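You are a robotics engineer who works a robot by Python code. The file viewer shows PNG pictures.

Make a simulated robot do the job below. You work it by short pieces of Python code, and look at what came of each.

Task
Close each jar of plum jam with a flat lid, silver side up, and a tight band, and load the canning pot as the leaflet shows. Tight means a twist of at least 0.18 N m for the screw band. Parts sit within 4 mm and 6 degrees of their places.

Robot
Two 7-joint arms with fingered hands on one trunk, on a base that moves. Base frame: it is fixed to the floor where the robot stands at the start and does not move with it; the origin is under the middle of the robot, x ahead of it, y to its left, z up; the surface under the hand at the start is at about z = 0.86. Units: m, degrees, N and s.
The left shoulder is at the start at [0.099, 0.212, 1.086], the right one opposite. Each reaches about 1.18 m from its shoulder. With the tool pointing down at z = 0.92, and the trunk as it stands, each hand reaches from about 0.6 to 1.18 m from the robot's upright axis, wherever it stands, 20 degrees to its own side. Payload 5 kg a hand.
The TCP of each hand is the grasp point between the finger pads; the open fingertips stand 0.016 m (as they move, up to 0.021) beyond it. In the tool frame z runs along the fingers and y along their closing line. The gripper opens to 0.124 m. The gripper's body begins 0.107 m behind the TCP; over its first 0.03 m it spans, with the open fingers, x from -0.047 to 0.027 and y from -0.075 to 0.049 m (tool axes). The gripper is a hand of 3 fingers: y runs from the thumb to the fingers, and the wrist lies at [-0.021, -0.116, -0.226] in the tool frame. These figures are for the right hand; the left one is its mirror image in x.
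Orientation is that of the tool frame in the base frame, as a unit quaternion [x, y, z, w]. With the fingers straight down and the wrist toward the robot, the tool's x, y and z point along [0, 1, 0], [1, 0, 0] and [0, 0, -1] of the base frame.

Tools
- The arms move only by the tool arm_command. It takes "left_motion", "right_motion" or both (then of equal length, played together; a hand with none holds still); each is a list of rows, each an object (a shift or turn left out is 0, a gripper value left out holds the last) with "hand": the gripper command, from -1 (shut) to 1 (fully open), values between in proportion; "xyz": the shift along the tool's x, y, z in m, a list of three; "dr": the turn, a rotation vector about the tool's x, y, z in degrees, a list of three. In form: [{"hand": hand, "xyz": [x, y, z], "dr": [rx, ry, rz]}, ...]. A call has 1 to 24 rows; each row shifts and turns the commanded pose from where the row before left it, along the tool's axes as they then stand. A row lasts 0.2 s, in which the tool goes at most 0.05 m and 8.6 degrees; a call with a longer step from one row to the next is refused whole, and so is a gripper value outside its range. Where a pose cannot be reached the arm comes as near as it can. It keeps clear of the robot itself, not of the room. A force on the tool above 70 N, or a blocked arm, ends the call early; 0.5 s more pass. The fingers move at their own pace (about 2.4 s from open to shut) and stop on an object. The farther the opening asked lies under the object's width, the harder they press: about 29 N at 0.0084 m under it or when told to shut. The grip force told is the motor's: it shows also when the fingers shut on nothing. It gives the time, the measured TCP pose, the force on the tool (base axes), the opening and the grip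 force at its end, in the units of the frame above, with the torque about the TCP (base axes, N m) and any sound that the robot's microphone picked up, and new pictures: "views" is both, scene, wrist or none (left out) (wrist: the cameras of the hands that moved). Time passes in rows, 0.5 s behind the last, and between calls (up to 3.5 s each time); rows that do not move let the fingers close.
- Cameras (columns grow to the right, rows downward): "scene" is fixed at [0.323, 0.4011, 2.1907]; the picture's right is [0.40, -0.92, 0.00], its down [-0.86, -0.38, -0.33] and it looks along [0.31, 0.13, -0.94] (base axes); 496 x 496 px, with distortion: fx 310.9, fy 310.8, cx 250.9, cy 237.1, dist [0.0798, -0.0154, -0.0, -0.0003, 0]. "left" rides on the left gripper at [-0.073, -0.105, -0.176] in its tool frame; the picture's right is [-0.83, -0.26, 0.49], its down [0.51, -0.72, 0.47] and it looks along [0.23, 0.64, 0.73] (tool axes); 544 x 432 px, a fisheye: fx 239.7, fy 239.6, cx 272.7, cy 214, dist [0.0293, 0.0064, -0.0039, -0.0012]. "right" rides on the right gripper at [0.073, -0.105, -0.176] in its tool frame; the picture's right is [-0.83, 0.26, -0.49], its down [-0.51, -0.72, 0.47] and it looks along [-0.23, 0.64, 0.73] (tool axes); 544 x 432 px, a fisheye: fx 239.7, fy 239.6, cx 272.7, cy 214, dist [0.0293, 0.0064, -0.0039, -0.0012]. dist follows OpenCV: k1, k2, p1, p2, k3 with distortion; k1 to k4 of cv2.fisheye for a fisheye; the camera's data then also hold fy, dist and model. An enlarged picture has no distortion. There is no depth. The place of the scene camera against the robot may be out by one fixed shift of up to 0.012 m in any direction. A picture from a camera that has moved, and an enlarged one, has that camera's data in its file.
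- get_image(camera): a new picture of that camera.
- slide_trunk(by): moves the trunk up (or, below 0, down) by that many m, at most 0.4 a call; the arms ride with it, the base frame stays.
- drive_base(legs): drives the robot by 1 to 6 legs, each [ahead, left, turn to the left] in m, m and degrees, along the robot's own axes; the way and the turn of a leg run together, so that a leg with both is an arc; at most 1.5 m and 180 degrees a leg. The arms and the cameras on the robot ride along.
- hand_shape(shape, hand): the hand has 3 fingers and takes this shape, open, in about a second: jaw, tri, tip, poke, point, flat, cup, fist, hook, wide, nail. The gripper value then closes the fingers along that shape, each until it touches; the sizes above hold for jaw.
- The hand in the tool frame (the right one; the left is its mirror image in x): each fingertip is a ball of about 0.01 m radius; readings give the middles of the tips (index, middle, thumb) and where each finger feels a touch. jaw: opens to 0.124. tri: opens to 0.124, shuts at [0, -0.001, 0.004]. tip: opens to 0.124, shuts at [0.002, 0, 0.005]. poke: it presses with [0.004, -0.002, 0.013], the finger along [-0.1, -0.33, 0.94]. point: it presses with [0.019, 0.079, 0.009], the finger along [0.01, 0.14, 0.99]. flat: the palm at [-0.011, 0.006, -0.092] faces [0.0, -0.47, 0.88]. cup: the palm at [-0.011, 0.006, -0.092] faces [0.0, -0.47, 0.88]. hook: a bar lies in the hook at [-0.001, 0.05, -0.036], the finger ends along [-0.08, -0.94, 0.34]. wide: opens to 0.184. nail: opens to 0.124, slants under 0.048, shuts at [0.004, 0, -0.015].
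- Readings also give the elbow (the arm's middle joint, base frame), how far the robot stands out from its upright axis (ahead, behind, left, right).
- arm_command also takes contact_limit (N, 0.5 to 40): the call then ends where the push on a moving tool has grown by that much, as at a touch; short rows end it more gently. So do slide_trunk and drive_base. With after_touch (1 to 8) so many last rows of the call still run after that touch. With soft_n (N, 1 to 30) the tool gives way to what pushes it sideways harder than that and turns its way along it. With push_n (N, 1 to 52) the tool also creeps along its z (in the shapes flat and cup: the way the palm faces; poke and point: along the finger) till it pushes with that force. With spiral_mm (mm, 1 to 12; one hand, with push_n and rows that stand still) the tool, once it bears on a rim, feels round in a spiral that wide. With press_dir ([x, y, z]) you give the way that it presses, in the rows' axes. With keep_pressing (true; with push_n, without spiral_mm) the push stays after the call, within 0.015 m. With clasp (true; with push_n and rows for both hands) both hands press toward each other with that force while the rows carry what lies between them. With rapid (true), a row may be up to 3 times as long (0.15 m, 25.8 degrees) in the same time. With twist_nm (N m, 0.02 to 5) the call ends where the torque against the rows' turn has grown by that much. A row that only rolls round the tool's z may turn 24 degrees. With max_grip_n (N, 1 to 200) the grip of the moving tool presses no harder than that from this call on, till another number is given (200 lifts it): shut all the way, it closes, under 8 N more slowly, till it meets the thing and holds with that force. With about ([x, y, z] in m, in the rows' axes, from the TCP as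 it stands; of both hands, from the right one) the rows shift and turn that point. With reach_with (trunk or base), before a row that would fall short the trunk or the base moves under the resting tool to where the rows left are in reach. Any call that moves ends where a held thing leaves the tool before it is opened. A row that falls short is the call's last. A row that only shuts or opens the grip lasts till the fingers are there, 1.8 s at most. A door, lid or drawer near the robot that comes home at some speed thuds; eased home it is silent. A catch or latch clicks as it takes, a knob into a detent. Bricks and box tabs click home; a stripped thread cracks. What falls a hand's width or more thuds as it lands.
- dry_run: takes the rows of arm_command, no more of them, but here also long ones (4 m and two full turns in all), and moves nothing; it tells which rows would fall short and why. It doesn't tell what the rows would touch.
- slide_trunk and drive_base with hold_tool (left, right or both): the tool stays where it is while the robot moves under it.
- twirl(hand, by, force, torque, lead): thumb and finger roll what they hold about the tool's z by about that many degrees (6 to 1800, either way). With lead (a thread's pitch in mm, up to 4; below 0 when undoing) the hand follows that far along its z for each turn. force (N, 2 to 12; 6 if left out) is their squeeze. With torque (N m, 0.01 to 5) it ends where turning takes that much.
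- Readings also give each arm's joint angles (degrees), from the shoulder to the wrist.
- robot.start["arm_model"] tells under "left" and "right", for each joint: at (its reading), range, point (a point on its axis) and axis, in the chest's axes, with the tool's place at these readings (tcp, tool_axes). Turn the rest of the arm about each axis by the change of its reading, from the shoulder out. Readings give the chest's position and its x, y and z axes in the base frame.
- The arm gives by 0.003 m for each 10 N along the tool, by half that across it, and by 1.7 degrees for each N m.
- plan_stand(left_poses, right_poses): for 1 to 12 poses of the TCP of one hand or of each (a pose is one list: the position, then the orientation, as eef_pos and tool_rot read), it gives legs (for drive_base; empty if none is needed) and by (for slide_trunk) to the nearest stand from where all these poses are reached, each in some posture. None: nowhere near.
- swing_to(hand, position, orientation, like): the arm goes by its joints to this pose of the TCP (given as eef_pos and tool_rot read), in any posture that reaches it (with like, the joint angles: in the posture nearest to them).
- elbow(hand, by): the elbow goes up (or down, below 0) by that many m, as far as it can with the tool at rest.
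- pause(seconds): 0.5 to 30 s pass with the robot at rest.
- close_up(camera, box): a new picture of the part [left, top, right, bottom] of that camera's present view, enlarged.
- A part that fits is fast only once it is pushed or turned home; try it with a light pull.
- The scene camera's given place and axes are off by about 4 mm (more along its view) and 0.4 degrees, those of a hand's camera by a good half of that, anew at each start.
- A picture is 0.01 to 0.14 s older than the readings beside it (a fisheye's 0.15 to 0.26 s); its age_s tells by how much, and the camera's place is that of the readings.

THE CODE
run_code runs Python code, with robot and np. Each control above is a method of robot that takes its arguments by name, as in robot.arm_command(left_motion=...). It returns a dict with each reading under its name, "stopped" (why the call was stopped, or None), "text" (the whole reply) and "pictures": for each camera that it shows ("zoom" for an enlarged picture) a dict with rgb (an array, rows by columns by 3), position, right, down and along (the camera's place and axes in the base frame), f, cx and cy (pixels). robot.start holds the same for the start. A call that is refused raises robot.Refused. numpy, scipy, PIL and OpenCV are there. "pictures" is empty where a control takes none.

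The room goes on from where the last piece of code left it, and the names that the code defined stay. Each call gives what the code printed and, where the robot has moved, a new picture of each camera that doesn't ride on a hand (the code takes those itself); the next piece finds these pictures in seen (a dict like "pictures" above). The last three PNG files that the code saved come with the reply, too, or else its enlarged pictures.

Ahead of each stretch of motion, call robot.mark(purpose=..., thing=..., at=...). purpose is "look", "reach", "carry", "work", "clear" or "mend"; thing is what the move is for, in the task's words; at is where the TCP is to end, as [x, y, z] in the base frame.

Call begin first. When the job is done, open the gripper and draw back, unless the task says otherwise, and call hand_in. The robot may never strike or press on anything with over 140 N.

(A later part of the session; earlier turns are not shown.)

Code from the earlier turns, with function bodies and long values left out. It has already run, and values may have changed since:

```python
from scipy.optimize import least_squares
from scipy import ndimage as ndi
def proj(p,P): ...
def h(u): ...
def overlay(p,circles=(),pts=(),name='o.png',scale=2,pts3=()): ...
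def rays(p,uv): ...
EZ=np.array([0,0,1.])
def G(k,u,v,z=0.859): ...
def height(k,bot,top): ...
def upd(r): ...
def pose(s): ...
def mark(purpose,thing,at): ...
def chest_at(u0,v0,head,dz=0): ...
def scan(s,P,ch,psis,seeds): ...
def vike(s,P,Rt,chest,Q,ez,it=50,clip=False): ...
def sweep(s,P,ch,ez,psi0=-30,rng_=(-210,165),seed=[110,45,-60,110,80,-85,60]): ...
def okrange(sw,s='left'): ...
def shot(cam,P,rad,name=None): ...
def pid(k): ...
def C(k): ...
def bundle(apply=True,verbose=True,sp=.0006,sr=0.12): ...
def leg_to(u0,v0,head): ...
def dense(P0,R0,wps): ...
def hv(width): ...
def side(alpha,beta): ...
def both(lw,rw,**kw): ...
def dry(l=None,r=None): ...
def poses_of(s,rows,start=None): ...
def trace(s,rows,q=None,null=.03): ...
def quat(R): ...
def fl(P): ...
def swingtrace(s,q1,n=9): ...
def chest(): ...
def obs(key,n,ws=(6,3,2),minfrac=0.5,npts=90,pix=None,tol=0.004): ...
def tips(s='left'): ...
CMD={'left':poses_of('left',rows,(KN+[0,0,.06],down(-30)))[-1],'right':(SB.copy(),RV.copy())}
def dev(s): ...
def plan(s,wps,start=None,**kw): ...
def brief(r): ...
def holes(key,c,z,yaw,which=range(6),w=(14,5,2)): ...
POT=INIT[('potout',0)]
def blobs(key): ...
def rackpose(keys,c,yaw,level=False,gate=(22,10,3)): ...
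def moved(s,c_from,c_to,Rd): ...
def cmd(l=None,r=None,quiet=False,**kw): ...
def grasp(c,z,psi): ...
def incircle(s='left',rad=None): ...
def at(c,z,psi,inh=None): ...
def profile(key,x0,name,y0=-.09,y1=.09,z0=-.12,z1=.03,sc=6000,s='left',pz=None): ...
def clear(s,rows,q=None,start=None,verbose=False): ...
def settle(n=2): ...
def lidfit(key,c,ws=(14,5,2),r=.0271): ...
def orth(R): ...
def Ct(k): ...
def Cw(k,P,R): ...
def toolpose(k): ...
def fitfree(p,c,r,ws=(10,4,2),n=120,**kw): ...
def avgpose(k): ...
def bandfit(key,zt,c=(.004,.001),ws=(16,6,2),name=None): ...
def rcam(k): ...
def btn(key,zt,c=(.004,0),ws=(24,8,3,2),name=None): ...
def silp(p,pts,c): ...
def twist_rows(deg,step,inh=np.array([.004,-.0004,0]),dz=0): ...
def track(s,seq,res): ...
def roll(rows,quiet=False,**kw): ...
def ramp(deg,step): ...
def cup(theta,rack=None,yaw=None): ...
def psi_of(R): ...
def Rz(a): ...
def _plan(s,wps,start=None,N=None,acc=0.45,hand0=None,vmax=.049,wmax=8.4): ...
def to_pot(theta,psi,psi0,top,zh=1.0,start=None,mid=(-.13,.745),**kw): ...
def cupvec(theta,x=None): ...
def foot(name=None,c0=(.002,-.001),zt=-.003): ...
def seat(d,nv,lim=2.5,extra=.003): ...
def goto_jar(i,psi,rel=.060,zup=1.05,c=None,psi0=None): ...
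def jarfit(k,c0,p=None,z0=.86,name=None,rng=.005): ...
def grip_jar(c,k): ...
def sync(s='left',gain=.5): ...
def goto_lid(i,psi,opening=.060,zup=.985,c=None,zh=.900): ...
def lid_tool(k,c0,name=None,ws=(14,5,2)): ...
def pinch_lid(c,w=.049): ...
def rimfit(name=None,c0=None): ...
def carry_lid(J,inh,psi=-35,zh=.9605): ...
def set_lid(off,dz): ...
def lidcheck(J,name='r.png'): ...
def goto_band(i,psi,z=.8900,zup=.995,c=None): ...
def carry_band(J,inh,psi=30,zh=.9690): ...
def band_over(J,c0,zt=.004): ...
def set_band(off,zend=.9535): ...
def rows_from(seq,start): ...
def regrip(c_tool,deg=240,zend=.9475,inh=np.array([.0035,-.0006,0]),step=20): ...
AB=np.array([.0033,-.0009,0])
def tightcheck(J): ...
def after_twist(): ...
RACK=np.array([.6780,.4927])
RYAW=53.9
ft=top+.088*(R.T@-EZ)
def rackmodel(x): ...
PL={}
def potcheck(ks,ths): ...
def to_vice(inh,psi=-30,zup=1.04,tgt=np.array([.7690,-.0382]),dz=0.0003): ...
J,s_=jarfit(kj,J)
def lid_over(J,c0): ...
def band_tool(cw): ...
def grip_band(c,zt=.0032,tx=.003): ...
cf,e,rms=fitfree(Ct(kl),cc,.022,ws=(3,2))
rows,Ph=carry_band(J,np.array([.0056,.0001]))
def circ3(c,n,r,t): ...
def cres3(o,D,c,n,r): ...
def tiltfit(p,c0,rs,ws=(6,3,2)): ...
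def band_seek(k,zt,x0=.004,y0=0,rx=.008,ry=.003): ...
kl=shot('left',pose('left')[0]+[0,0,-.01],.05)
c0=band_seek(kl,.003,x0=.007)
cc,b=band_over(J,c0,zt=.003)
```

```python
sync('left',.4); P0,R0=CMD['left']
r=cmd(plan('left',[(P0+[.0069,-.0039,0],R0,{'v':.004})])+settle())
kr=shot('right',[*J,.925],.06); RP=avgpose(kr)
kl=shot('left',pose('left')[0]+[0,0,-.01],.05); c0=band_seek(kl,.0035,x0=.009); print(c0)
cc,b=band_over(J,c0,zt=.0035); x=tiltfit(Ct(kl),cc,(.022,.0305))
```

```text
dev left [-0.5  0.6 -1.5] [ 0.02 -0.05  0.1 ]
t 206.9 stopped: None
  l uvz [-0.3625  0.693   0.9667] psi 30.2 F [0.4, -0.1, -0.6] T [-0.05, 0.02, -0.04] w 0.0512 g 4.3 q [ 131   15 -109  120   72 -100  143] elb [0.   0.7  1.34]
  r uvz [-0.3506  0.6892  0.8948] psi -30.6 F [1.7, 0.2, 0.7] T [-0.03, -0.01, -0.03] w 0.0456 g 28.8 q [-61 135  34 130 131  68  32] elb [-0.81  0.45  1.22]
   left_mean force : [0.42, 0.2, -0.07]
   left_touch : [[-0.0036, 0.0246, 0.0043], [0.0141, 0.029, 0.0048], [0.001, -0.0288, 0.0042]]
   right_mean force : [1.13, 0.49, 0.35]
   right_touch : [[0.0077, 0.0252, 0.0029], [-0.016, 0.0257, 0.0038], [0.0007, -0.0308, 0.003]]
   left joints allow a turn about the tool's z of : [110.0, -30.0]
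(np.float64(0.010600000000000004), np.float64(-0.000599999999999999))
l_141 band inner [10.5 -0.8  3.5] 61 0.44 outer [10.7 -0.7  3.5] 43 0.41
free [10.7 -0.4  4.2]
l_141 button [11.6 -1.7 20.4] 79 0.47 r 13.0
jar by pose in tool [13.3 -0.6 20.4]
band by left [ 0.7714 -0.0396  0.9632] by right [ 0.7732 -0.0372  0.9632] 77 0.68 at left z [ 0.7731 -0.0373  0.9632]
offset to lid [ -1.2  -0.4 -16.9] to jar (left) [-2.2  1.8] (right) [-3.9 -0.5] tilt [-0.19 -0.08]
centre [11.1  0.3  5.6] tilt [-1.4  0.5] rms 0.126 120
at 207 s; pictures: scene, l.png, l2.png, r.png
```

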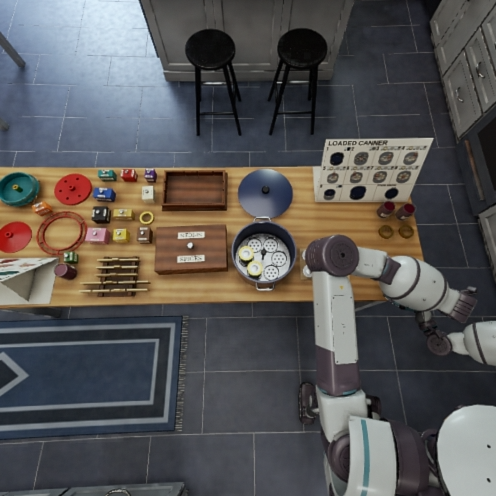

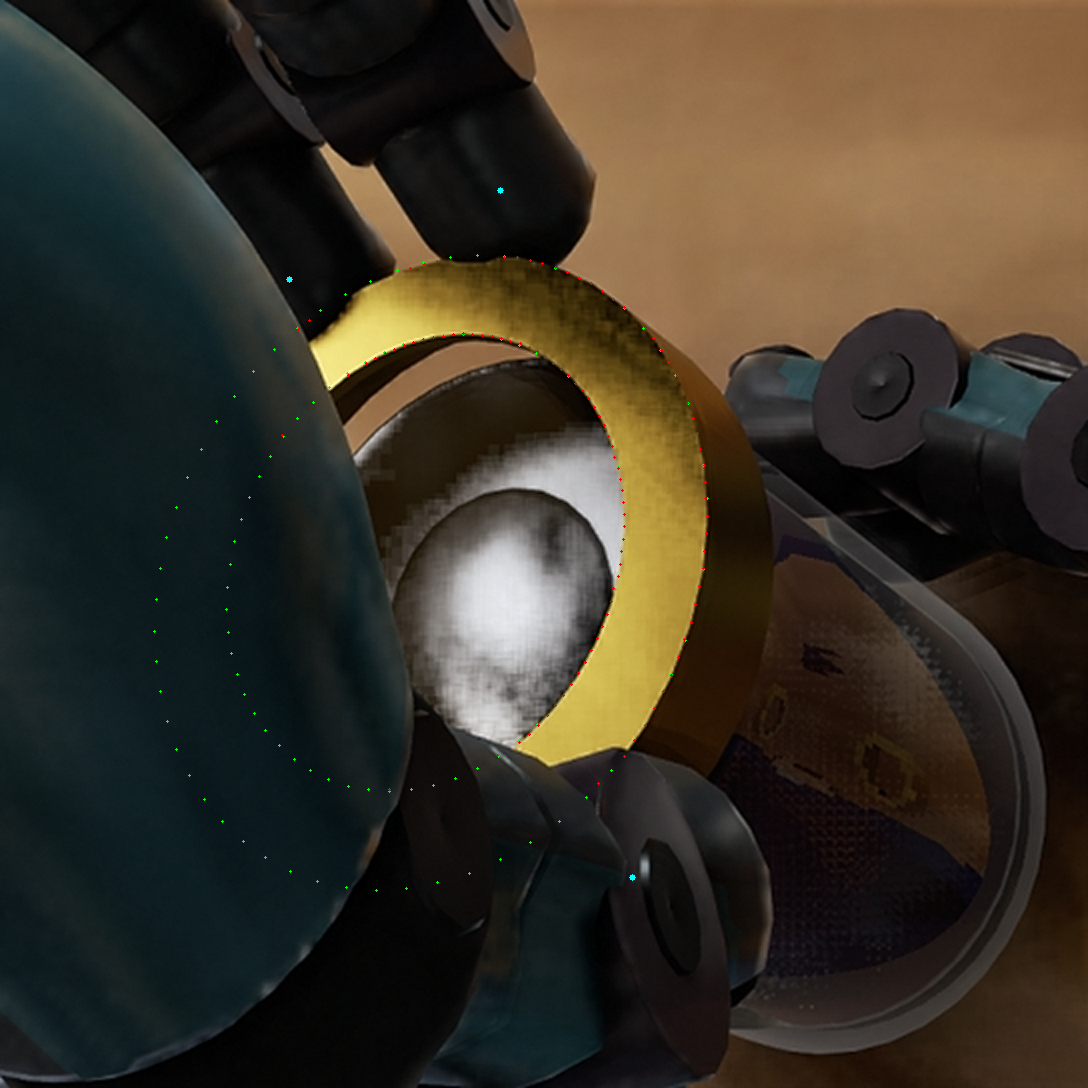

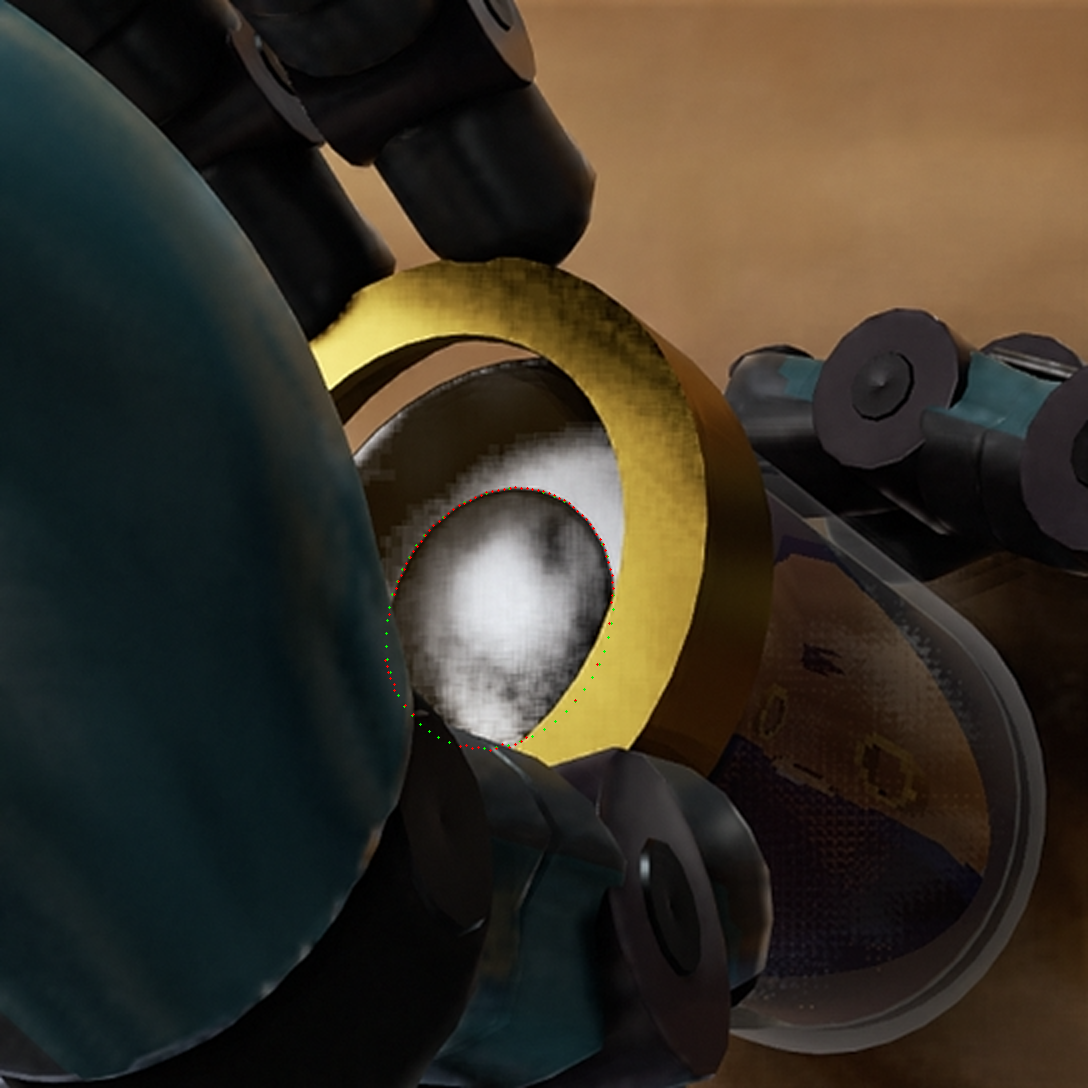

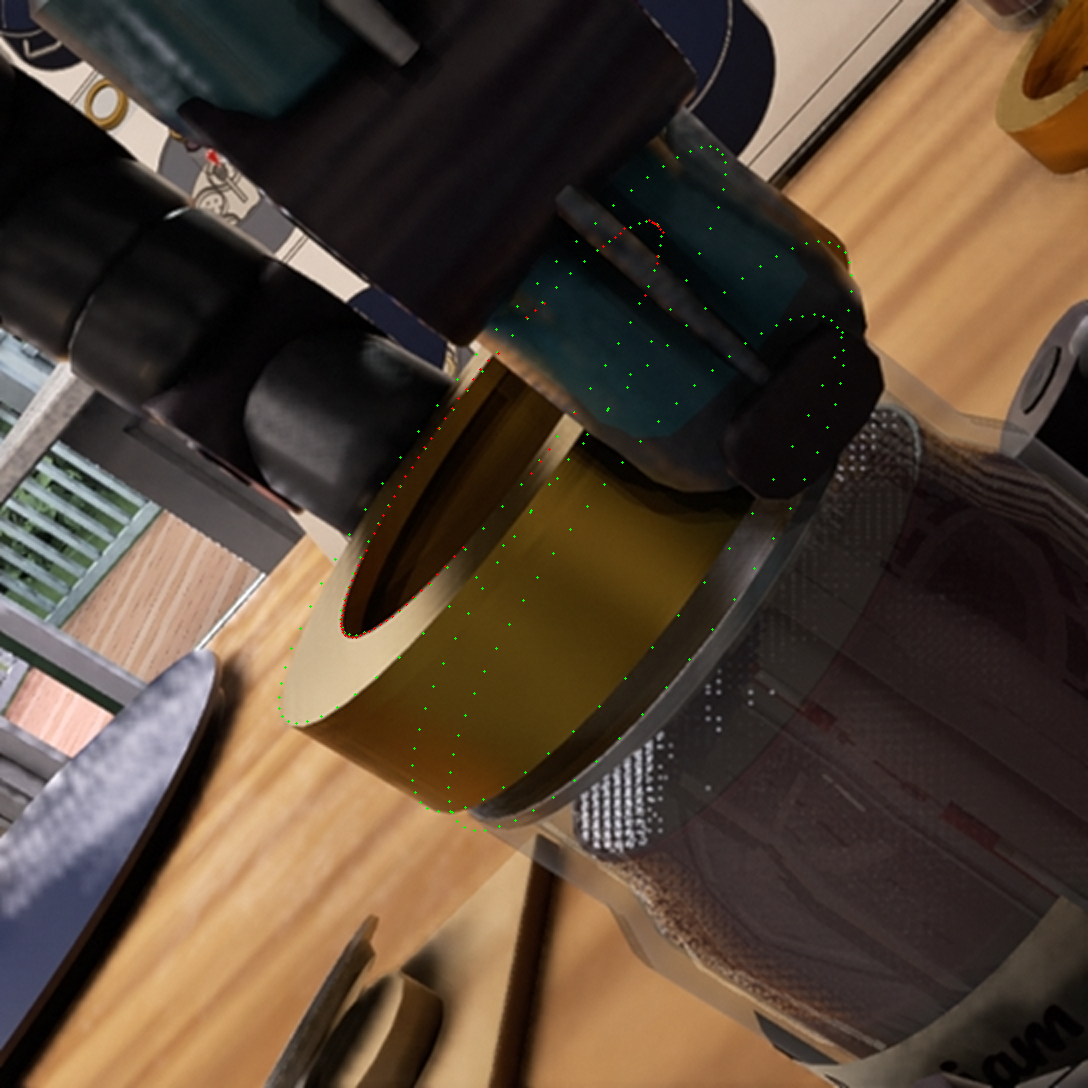

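```python
sync('left',.4)
r=set_band([-.0012,0])
def band_on(J,x0,zt=.0036):
    kl=shot('left',pose('left')[0]+[0,0,-.01],.05); c0=band_seek(kl,zt,x0=x0); cc,c2=bandfit(kl,zt,c=c0,ws=(6,3,2),name='l.png'); P,R=avgpose(kl); lt=R.T@(np.r_[J,.9463]-P); b=btn(kl,lt[2],c=cc[:2]); print(lt*1000); tiltfit(Ct(kl),cc,(.022,.0305))
    kr=shot('right',[*J,.948],.045,'r.png'); return cc
cc=band_on(J,.009)
```

```text
dev left [0.4 0.6 1.5] [ 0.01 -0.03  0.06]
t 208.5 stopped: None
  l uvz [-0.3613  0.6921  0.9559] psi 30.2 F [-1.0, 1.2, 1.8] T [0.06, -0.03, -0.02] w 0.0512 g 4.1 q [ 130   15 -110  120   71 -100  144] elb [-0.    0.7   1.33]
  r uvz [-0.3507  0.6892  0.8948] psi -30.6 F [1.1, 0.4, 0.0] T [0.01, 0.0, 0.01] w 0.0456 g 28.4 q [-61 135  34 130 131  68  32] elb [-0.81  0.45  1.22]
   left_touch : [[-0.0044, 0.0245, 0.0043], [0.0135, 0.0285, 0.0046], [0.0019, -0.0294, 0.0042]]
   right_touch : [[0.0078, 0.0242, 0.0027], [-0.0168, 0.0266, 0.0042], [0.0002, -0.0304, 0.003]]
   left joints allow a turn about the tool's z of : [110.0, -30.0]
l_143 band inner [11.2 -0.8  3.6] 62 0.36 outer [11.4 -0.8  3.6] 52 0.37
l_143 button [10.6 -2.   8.8] 89 0.51 r 13.01
[11.7953  0.4299  8.8166]
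centre [11.9  0.4  5.6] tilt [-0.3  1.2] rms 0.147 120
at 209 s; pictures: scene, l.png, r.png
```

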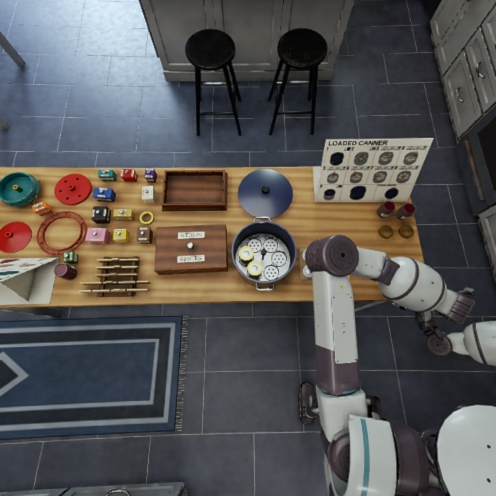

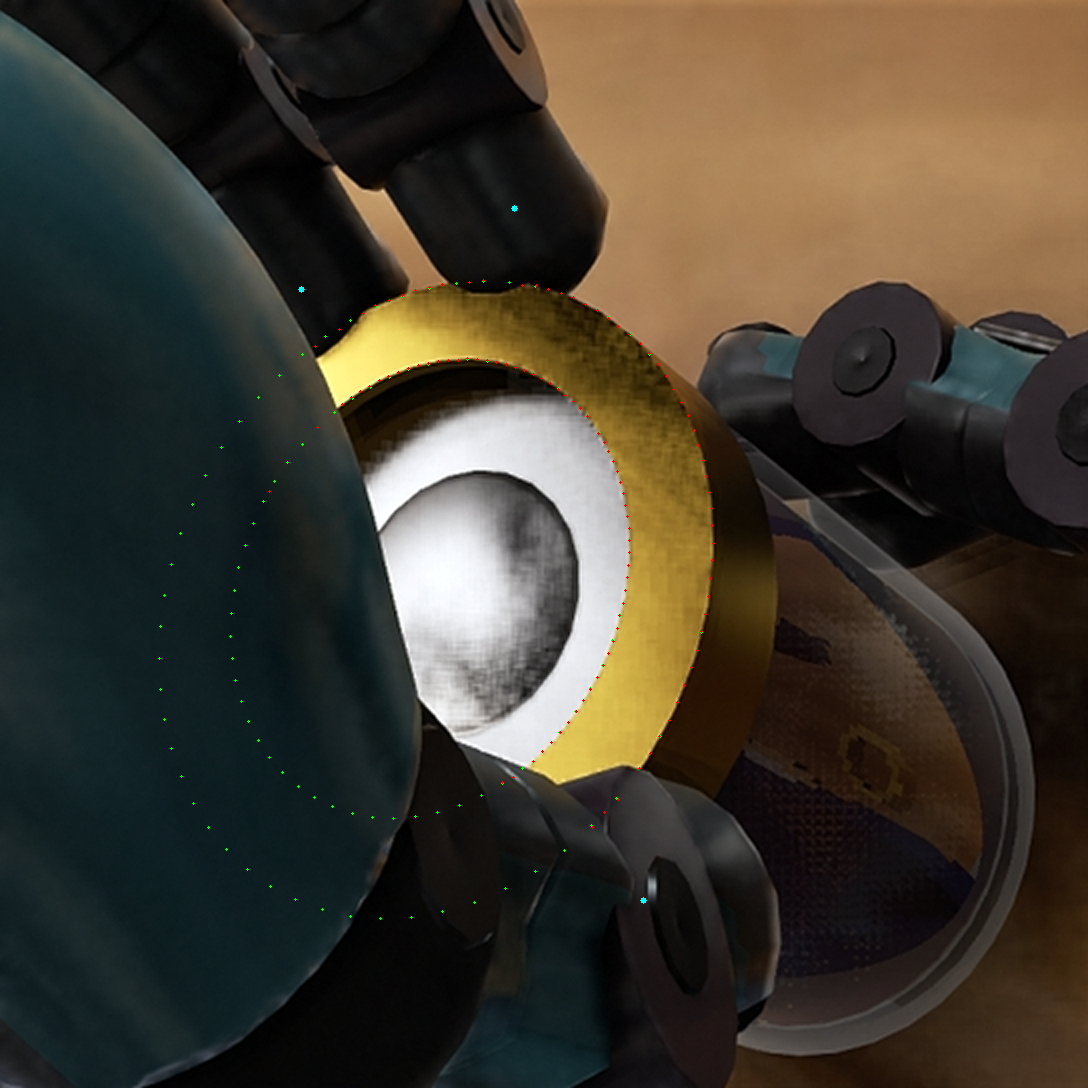

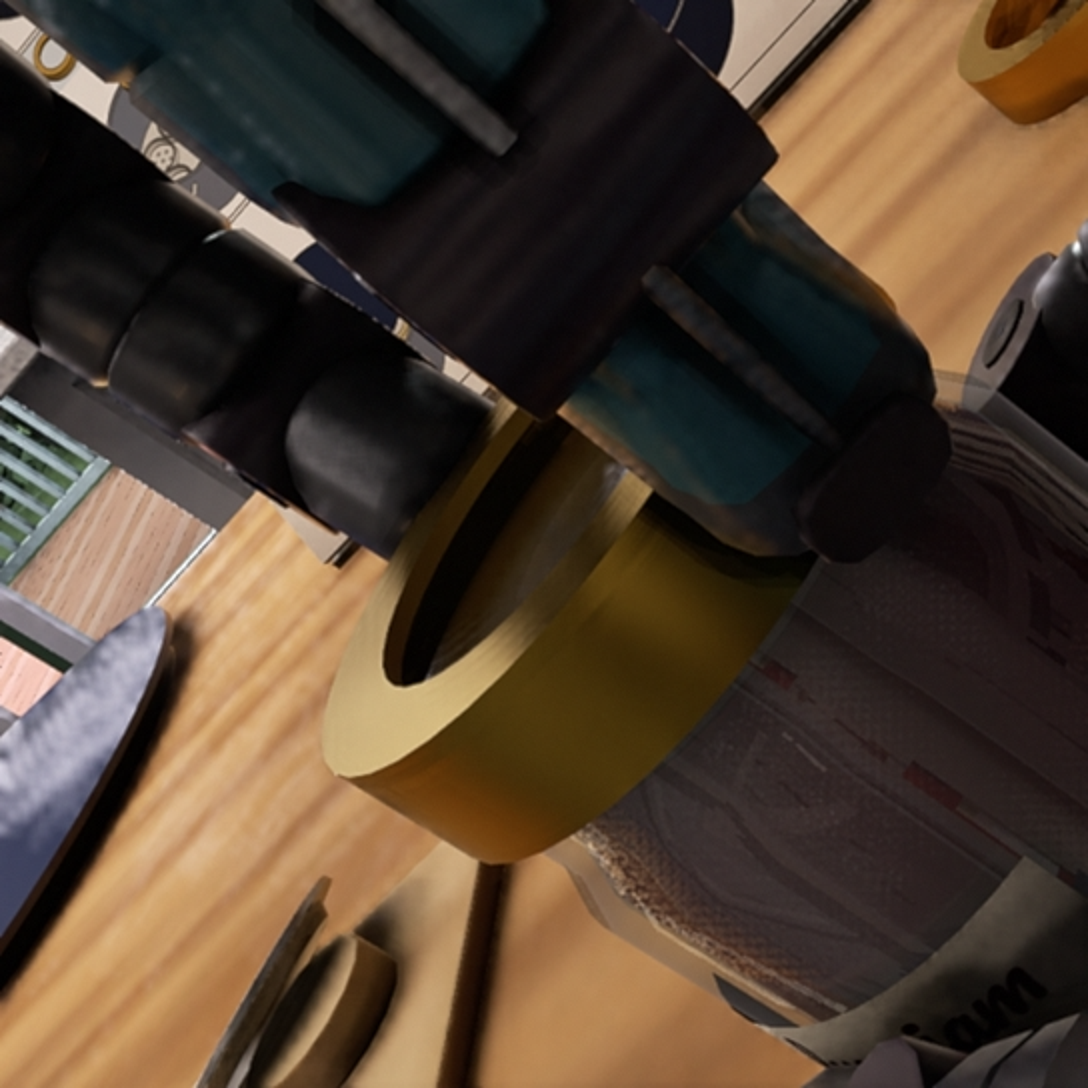

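```python
def stroke1(cc,deg=240):
    global AB
    AB=np.array([cc[0]-.0002,cc[1],0]); rad=np.hypot(*AB[:2]); step=min(16,np.degrees(.00195/rad))
    rows=ramp(deg,step)
    if len(rows)>24: rows=[{'dr':[0,0,a]} for a in [step*.6]+[step]*22+[step*.6]]
    tot=sum(r_['dr'][2] for r_ in rows); print(len(rows),'rows',tot)
    mark('work','screw band on jar of plum jam',CMD['left'][0])
    r=roll(rows,push_n=3,twist_nm=.25)
    kl=shot('left',pose('left')[0]+[0,0,-.01],.05); c0=band_seek(kl,.002,x0=cc[0]); c1,c2=bandfit(kl,.002,c=c0,ws=(6,3,2),name='l.png'); cf,e,rms=fitfree(Ct(kl),c1,.022,ws=(3,2)); print(cf*1000)
    kr=shot('right',[*J,.945],.045); p=rcam(kr); c,e,rms=fitfree(p,[*J,.9505],.022,ws=(14,5,2)); print('r inner',c,len(e),rms); overlay(p,[(c,.022),(c,.0305),(c-[0,0,.014],.0305)],pts=e,name='r.png')
    return tot,c1
sync('left',.3)
tot,c1=stroke1(cc)
```

```text
24 rows 234.91015134261949
 dev [ 0.4 -0.6  0.8] [ 0.24 -0.28 -0.17]
t 213.8 stopped: None
  l uvz [-0.3417  0.6888  0.9524] psi 155.1 F [-1.1, 0.4, 2.6] T [0.01, 0.0, 0.02] w 0.0507 g 3.4 q [ 117   18  -96   93  121 -102 -119] elb [0.02 0.71 1.23]
  r uvz [-0.3507  0.6889  0.8948] psi -30.6 F [2.2, -0.6, 0.1] T [-0.01, -0.06, -0.04] w 0.0451 g 28.5 q [-61 135  34 130 131  68  32] elb [-0.81  0.45  1.22]
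   left_touch : [[-0.0038, 0.0247, 0.0051], [0.0137, 0.0294, 0.0047], [0.0021, -0.0286, 0.0037]]
   right_touch : [[0.0083, 0.0263, 0.0034], [-0.0157, 0.0269, 0.0039], [-0.0005, -0.0298, 0.0025]]
   left joints allow a turn about the tool's z of : [60.0, -270.0]
l_145 band inner [11.4 -0.4  2. ] 54 0.3 outer [11.6 -0.3  2. ] 55 0.37
[11.3447 -0.5899  1.6611]
r inner [ 0.77   -0.0391  0.9503] 117 0.3709348987222167
at 214 s; pictures: scene, l.png, r.png
```

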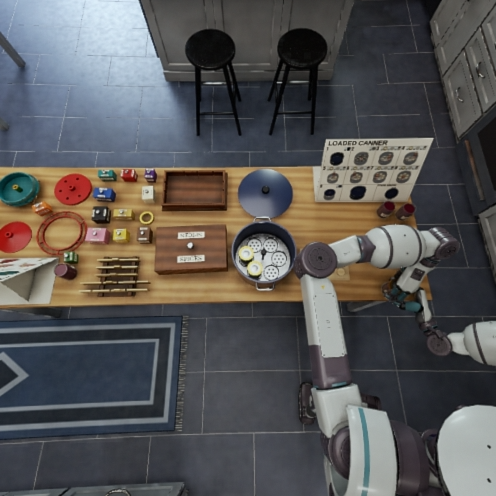

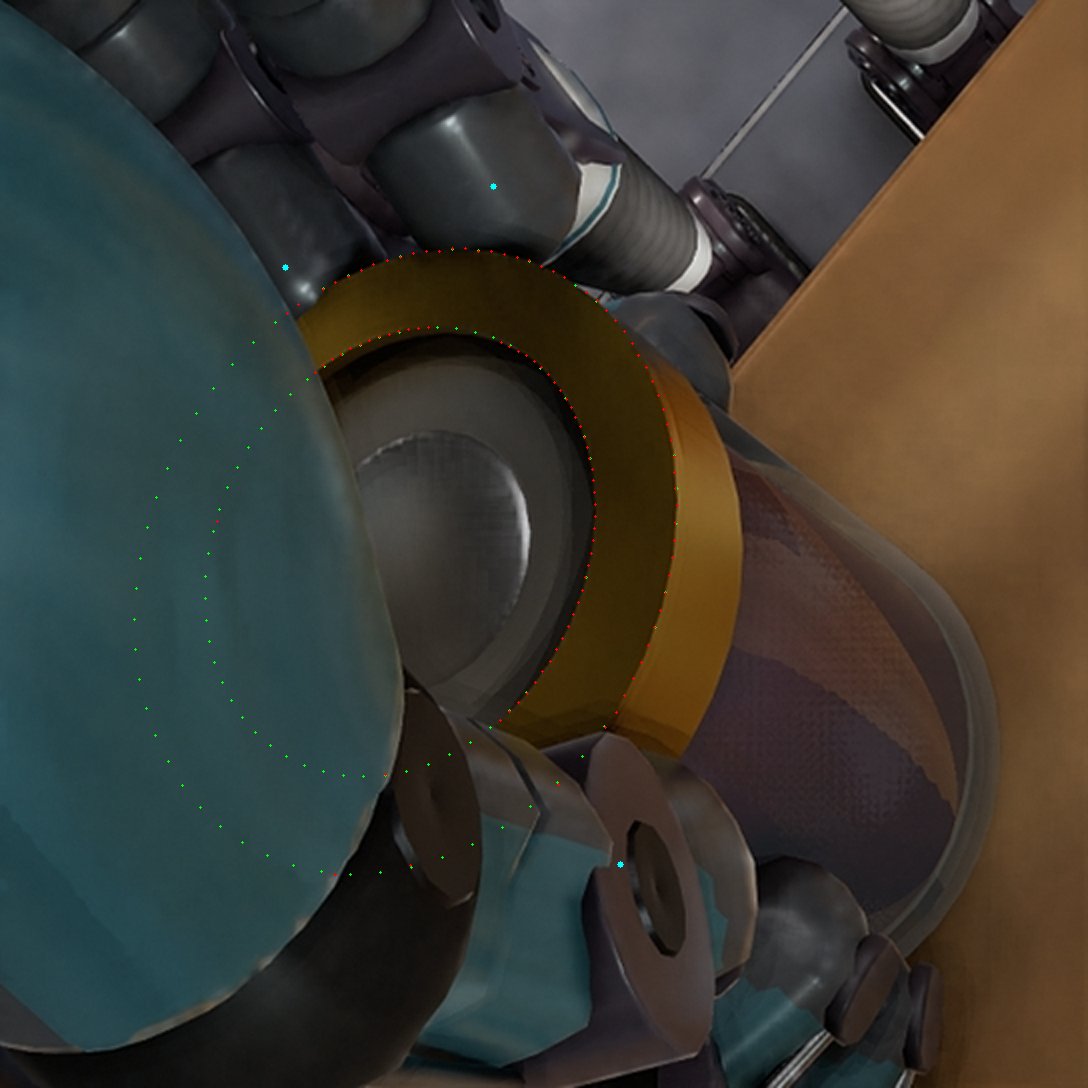

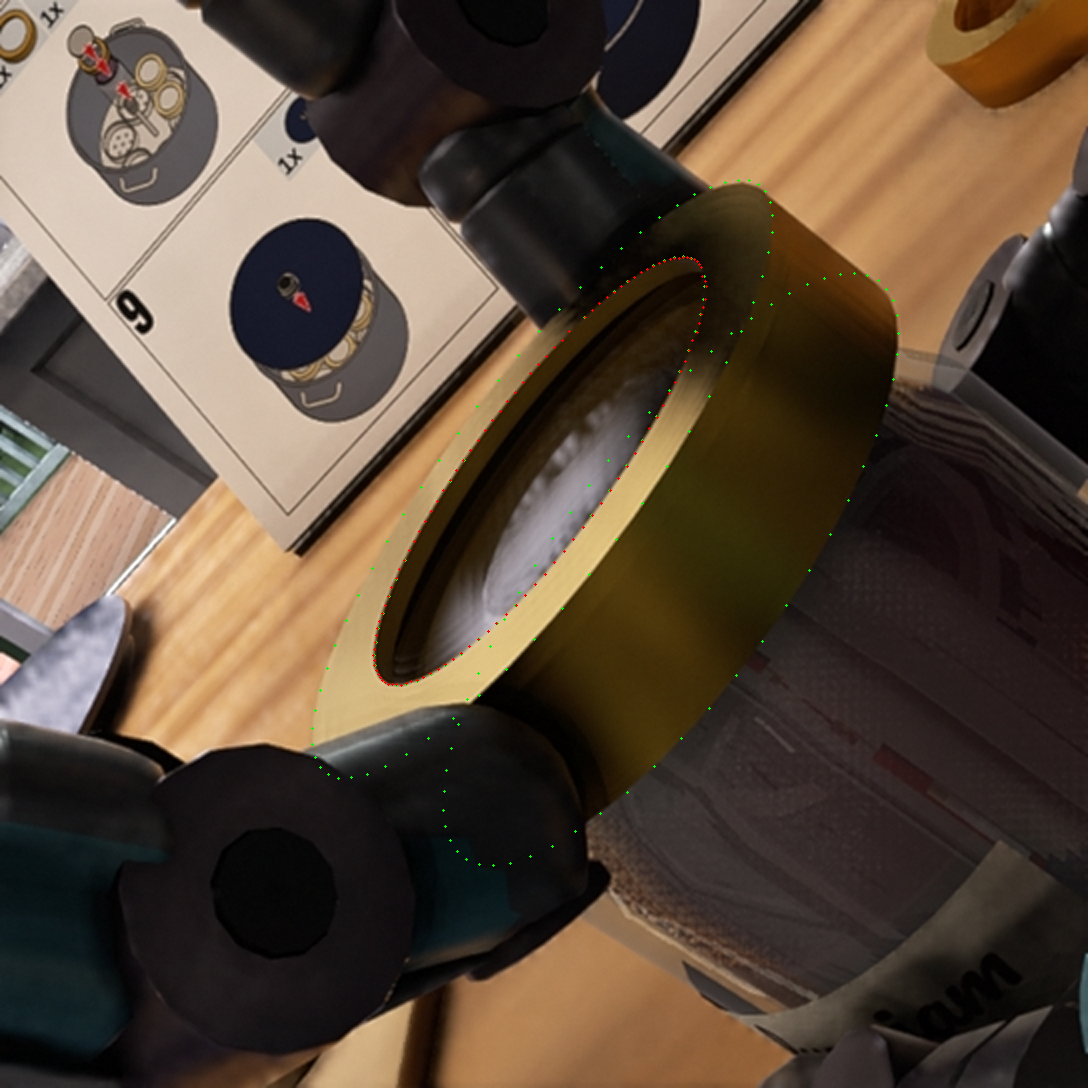

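```python
sync('left',.4)
r=cmd(regrip(c1,deg=tot,zend=.9490),rapid=True)
kl=shot('left',pose('left')[0]+[0,0,-.01],.05); P,R=avgpose(kl); zt=P[2]-.9505; c0=band_seek(kl,zt,x0=.0035,rx=.005,ry=.004); cc,c2=bandfit(kl,zt,c=c0,ws=(6,3,2)); cf,e,rms=fitfree(Ct(kl),cc,.022,ws=(3,2)); print(cf*1000)
def stroke2(cf,done):
    global AB
    AB=np.array([.0033,-.0008,0]); sh=np.clip(cf-[.003,-.0008,-.0035],-.004,.004); print('shift',sh*1000)
    cmd([{'xyz':fl(sh),'hand':hv(.046)},{'hand':hv(.046)}],quiet=True)
    fast=466-done-37; rows=[{'dr':[0,0,float(a)]} for a in [9]+[(fast-9)/10]*10+[12,8,6]+[4]*10]
    return roll(rows,push_n=3,twist_nm=.33)
assert np.linalg.norm(cf-[.003,-.0008,-.0035])<.006
r=stroke2((cf+cc)/2,tot)
top=tightcheck(J)
```

```text
dev left [-0.3  0.6 -0.4] [-0.32  0.17 -0.25]
t 218.8 stopped: None
  l uvz [-0.3555  0.6875  0.9482] psi 29.8 F [-0.1, -0.5, 0.4] T [0.04, 0.07, 0.03] w 0.0734 g 0.1 q [ 125   17 -105  121   67 -106  142] elb [0.01 0.71 1.28]
  r uvz [-0.3515  0.6901  0.8954] psi -30.6 F [1.5, 0.1, 1.2] T [-0.02, -0.02, 0.02] w 0.0447 g 28.9 q [-60 135  34 131 131  68  32] elb [-0.81  0.45  1.21]
   left_mean force : [-0.12, 0.2, -0.38]
   right_mean force : [1.34, -0.23, 1.71]
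   right_touch : [[0.0081, 0.0258, 0.0042], [-0.0157, 0.027, 0.0038], [-0.0005, -0.0296, 0.0013]]
   left joints allow a turn about the tool's z of : [110.0, -30.0]
l_147 band inner [ 2.4 -2.  -3.1] 75 0.5 outer [ 2.6 -1.9 -3.1] 51 0.48
[ 2.6399 -1.4534 -2.1362]
shift [-0.5032 -0.9285  0.8575]
 dev [-0.1  1.1  0.5] [ 0.1  -0.15  0.05]
t 224.8 stopped: stopped in row 20 (left hand): the torque grew by the amount asked; the commanded pose is now the measured one
  l uvz [-0.3504  0.686   0.9426] psi 153.0 F [1.1, 0.3, 1.7] T [0.0, 0.02, 0.25] w 0.0497 g 16.2 q [ 115   17  -95   93  119 -104 -119] elb [0.01 0.71 1.21]
  r uvz [-0.3514  0.6899  0.8955] psi -31.6 F [-0.4, -0.8, 0.1] T [0.03, -0.02, -0.22] w 0.045 g 28.2 q [-61 135  34 131 132  69  32] elb [-0.81  0.45  1.21]
   left_touch : [[-0.0062, 0.0275, 0.0052], [0.0129, 0.0279, 0.0055], [0.0004, -0.0296, 0.0044]]
   right_touch : [[0.0077, 0.0254, 0.0031], [-0.0153, 0.0255, 0.0043], [-0.0002, -0.0311, 0.0017]]
   left joints allow a turn about the tool's z of : [60.0, -270.0]
   stopped in row 20 (left hand) : the torque grew by the amount asked; the commanded pose is now the measured one
r inner [ 0.7691 -0.0397  0.9479] 118 0.33
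l_149 band inner [ 2.8 -1.3 -5.4] 76 0.26 outer [ 3.  -1.3 -5.4] 59 0.39
[ 2.836  -1.2251 -5.3531]
at 225 s; pictures: scene, r.png, l.png
```

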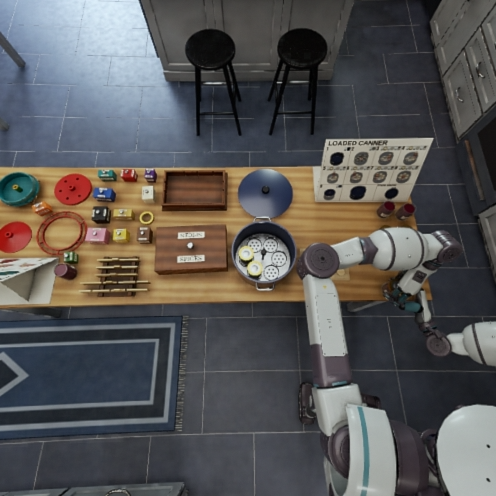

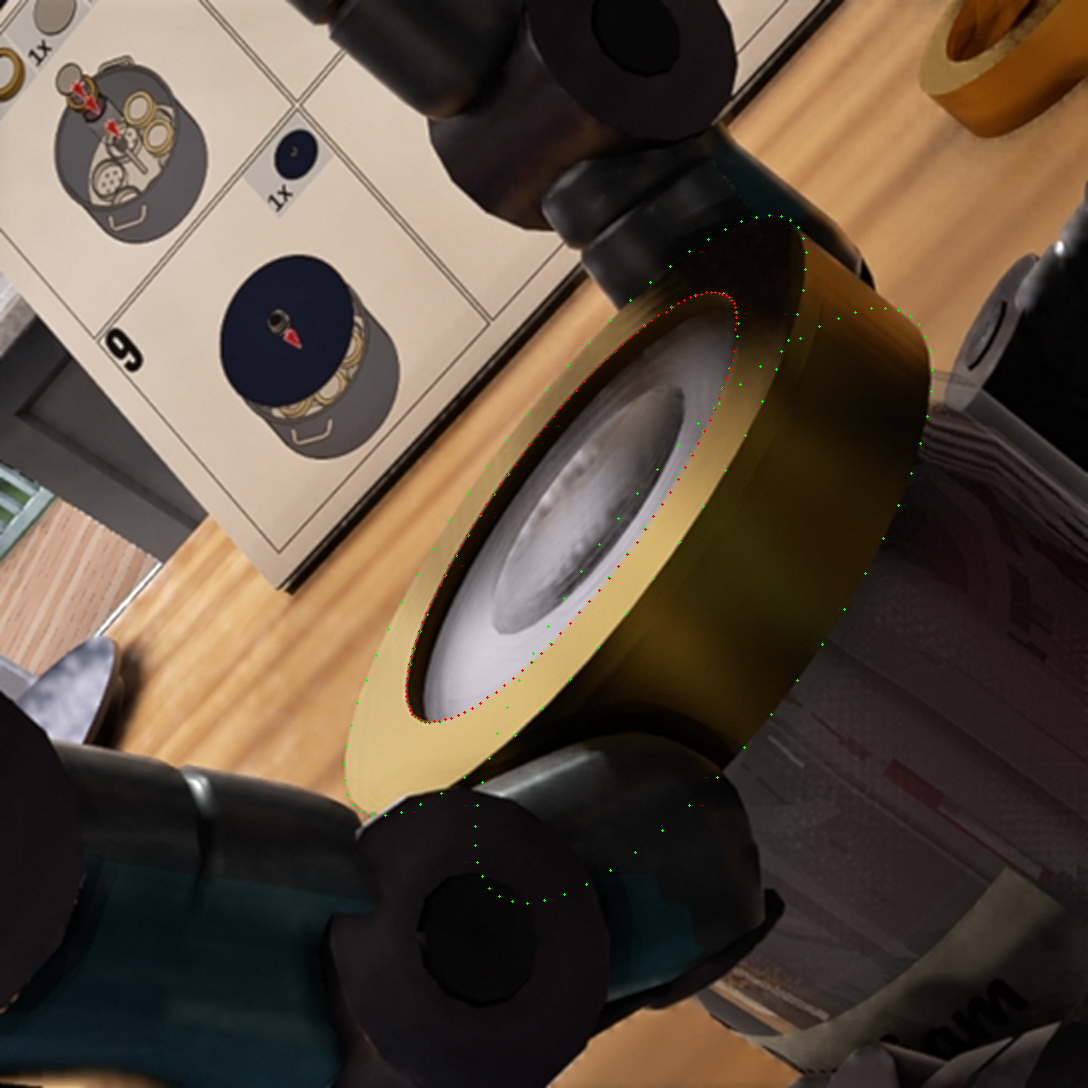

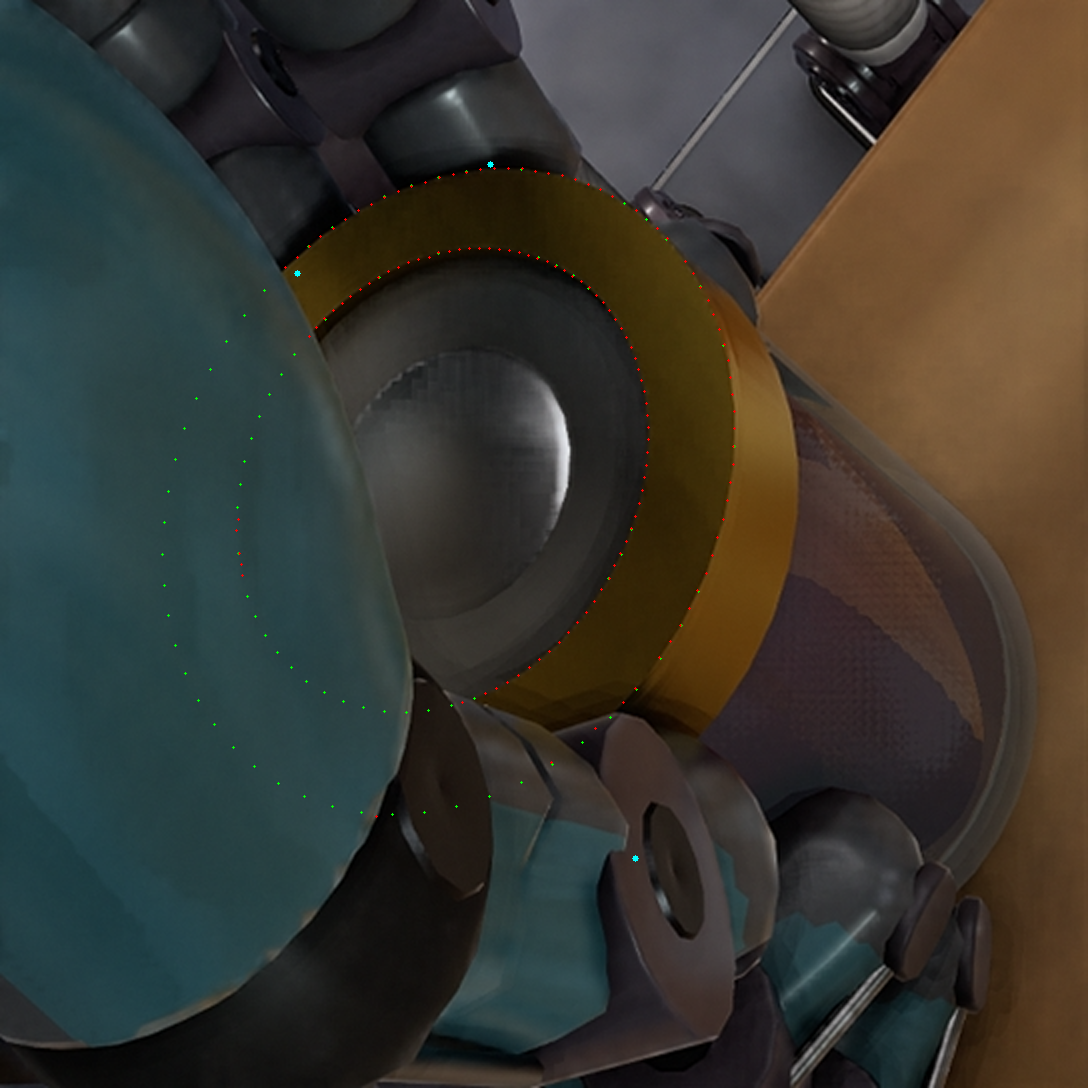

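```python
def carry_pot(theta,psi,top,zh=1.008):
    global ft
    t=after_twist(); P,R=pose('left'); ft=top+.088*(R.T@-EZ); print('foot expected',ft)
    psi0=psi_of(CMD['left'][1]); psi0=psi0-360 if psi0>90 else psi0
    for wm in (8.4,10,11.5,13,15):
        rows,Ph=to_pot(theta,psi,psi0,top,zh=zh,wmax=wm)
        if len(rows)<=21: break
    print('wmax',wm); clear('left',rows); return rows,Ph,wm
rows,Ph,wm=carry_pot(210,-48,top)
mark('carry','closed jar of plum jam to its cup in the rack',Ph-[0,0,.046])
L=[{}]+rows+settle(); Rr=[{'hand':hv(.09)}]+settle(len(L)-1)
r=cmd(L,Rr,**({'rapid':True} if wm>8.5 else {}))
def pot_view(theta,refs,zt):
    kc=shot('left',[*RACK,.90],.13); P,R=avgpose(kc); p=Cw(kc,P,R)
    overlay(p,[(np.r_[cup(t),.889],.0345) for t in range(30,390,60)]+[(np.r_[cup(t)+PL[t],.9612],.0305) for t in refs],pts3=list(rackmodel(np.r_[RACK,.8735,0,0,RYAW])),name='l.png')
    t_,fb=foot('l2.png',c0=ft[:2],zt=zt); fw=P+R@ft; print('foot world',fw,'by pose',((cup(theta)-fw[:2])*1000).round(1))
    for t in refs:
        k=shot('left',[*cup(t),.962],.045); p=Cw(k,P,R); c0=np.r_[cup(t)+PL[t],.961]
        try:
            b1,e1,r1=fitfree(p,c0,.0305,ws=(20,8,3,2)); b2,e2,r2=fitfree(p,b1,.022,ws=(6,3,2)); print(t,'band',b1,len(e1),round(r1,2),b2,len(e2),round(r2,2),'offset by it',((cup(theta)+(b1+b2)[:2]/2-c0[:2]-fw[:2])*1000).round(1))
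        except Exception as ex: print(t,'no fit',ex)
    try:
        cv_,nv,x=cupvec(theta); print('offset by holes',((R@(cv_-ft))*1000).round(1))
    except Exception as ex: print('no holes')
    ks=shot('scene',[*POT,.95],.16,'s.png'); return fw
fw=pot_view(210,(90,150),top[2])
```

```text
foot expected [ 0.003  -0.0014  0.0826]
wmax 10
20 rows: pot clearance 0.162, joint margin 12, err 0.000, end q [111  94 -85 119  99 -53 -16] elb [0.46 0.32 1.24]
 dev left [-0.5 -2.7  1.8] [-0.02  0.   -0.13]
 dev right [0.1 0.3 0. ] [0.07 0.1  0.11]
t 231.0 stopped: None
  l uvz [0.1316 0.7548 1.0045] psi -48.1 F [-0.4, 0.0, -4.0] T [0.02, 0.04, -0.05] w 0.0505 g 15.1 q [119  94 -92 120  99 -54 -16] elb [0.46 0.31 1.23]
  r uvz [-0.3513  0.6902  0.8955] psi -31.1 F [0.0, -0.4, -0.3] T [-0.03, 0.01, -0.02] w 0.0883 g 0.0 q [-61 135  34 131 132  69  32] elb [-0.81  0.45  1.21]
   left_mean force : [-0.03, 0.24, -4.06]
   left_touch : [[-0.0071, 0.026, 0.0051], [0.0112, 0.0282, 0.0055], [-0.0005, -0.03, 0.0046]]
   right_mean force : [-0.05, -0.06, 0.11]
   left joints allow a turn about the tool's z of : [170.0, -160.0]
   right joints allow a turn about the tool's z of : [160.0, -360.0]
l_151 band inner [ 3.6 -1.5 -5.4] 70 0.36 outer [ 3.8 -1.4 -5.4] 56 0.41
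foot [ 5.7 -0.3 81.6] 65 0.52
foot world [0.6347 0.433  0.9218] by pose [1.4 2.3]
90 band [0.6507 0.5591 0.9613] 120 0.18 [0.6499 0.5582 0.9626] 120 0.12 offset by it [0.8 3.1]
150 band [0.6074 0.5015 0.961 ] 89 0.2 [0.6069 0.5011 0.9619] 114 0.43 offset by it [0.9 2.8]
no holes
at 231 s; pictures: scene, l.png, l2.png, s.png
```

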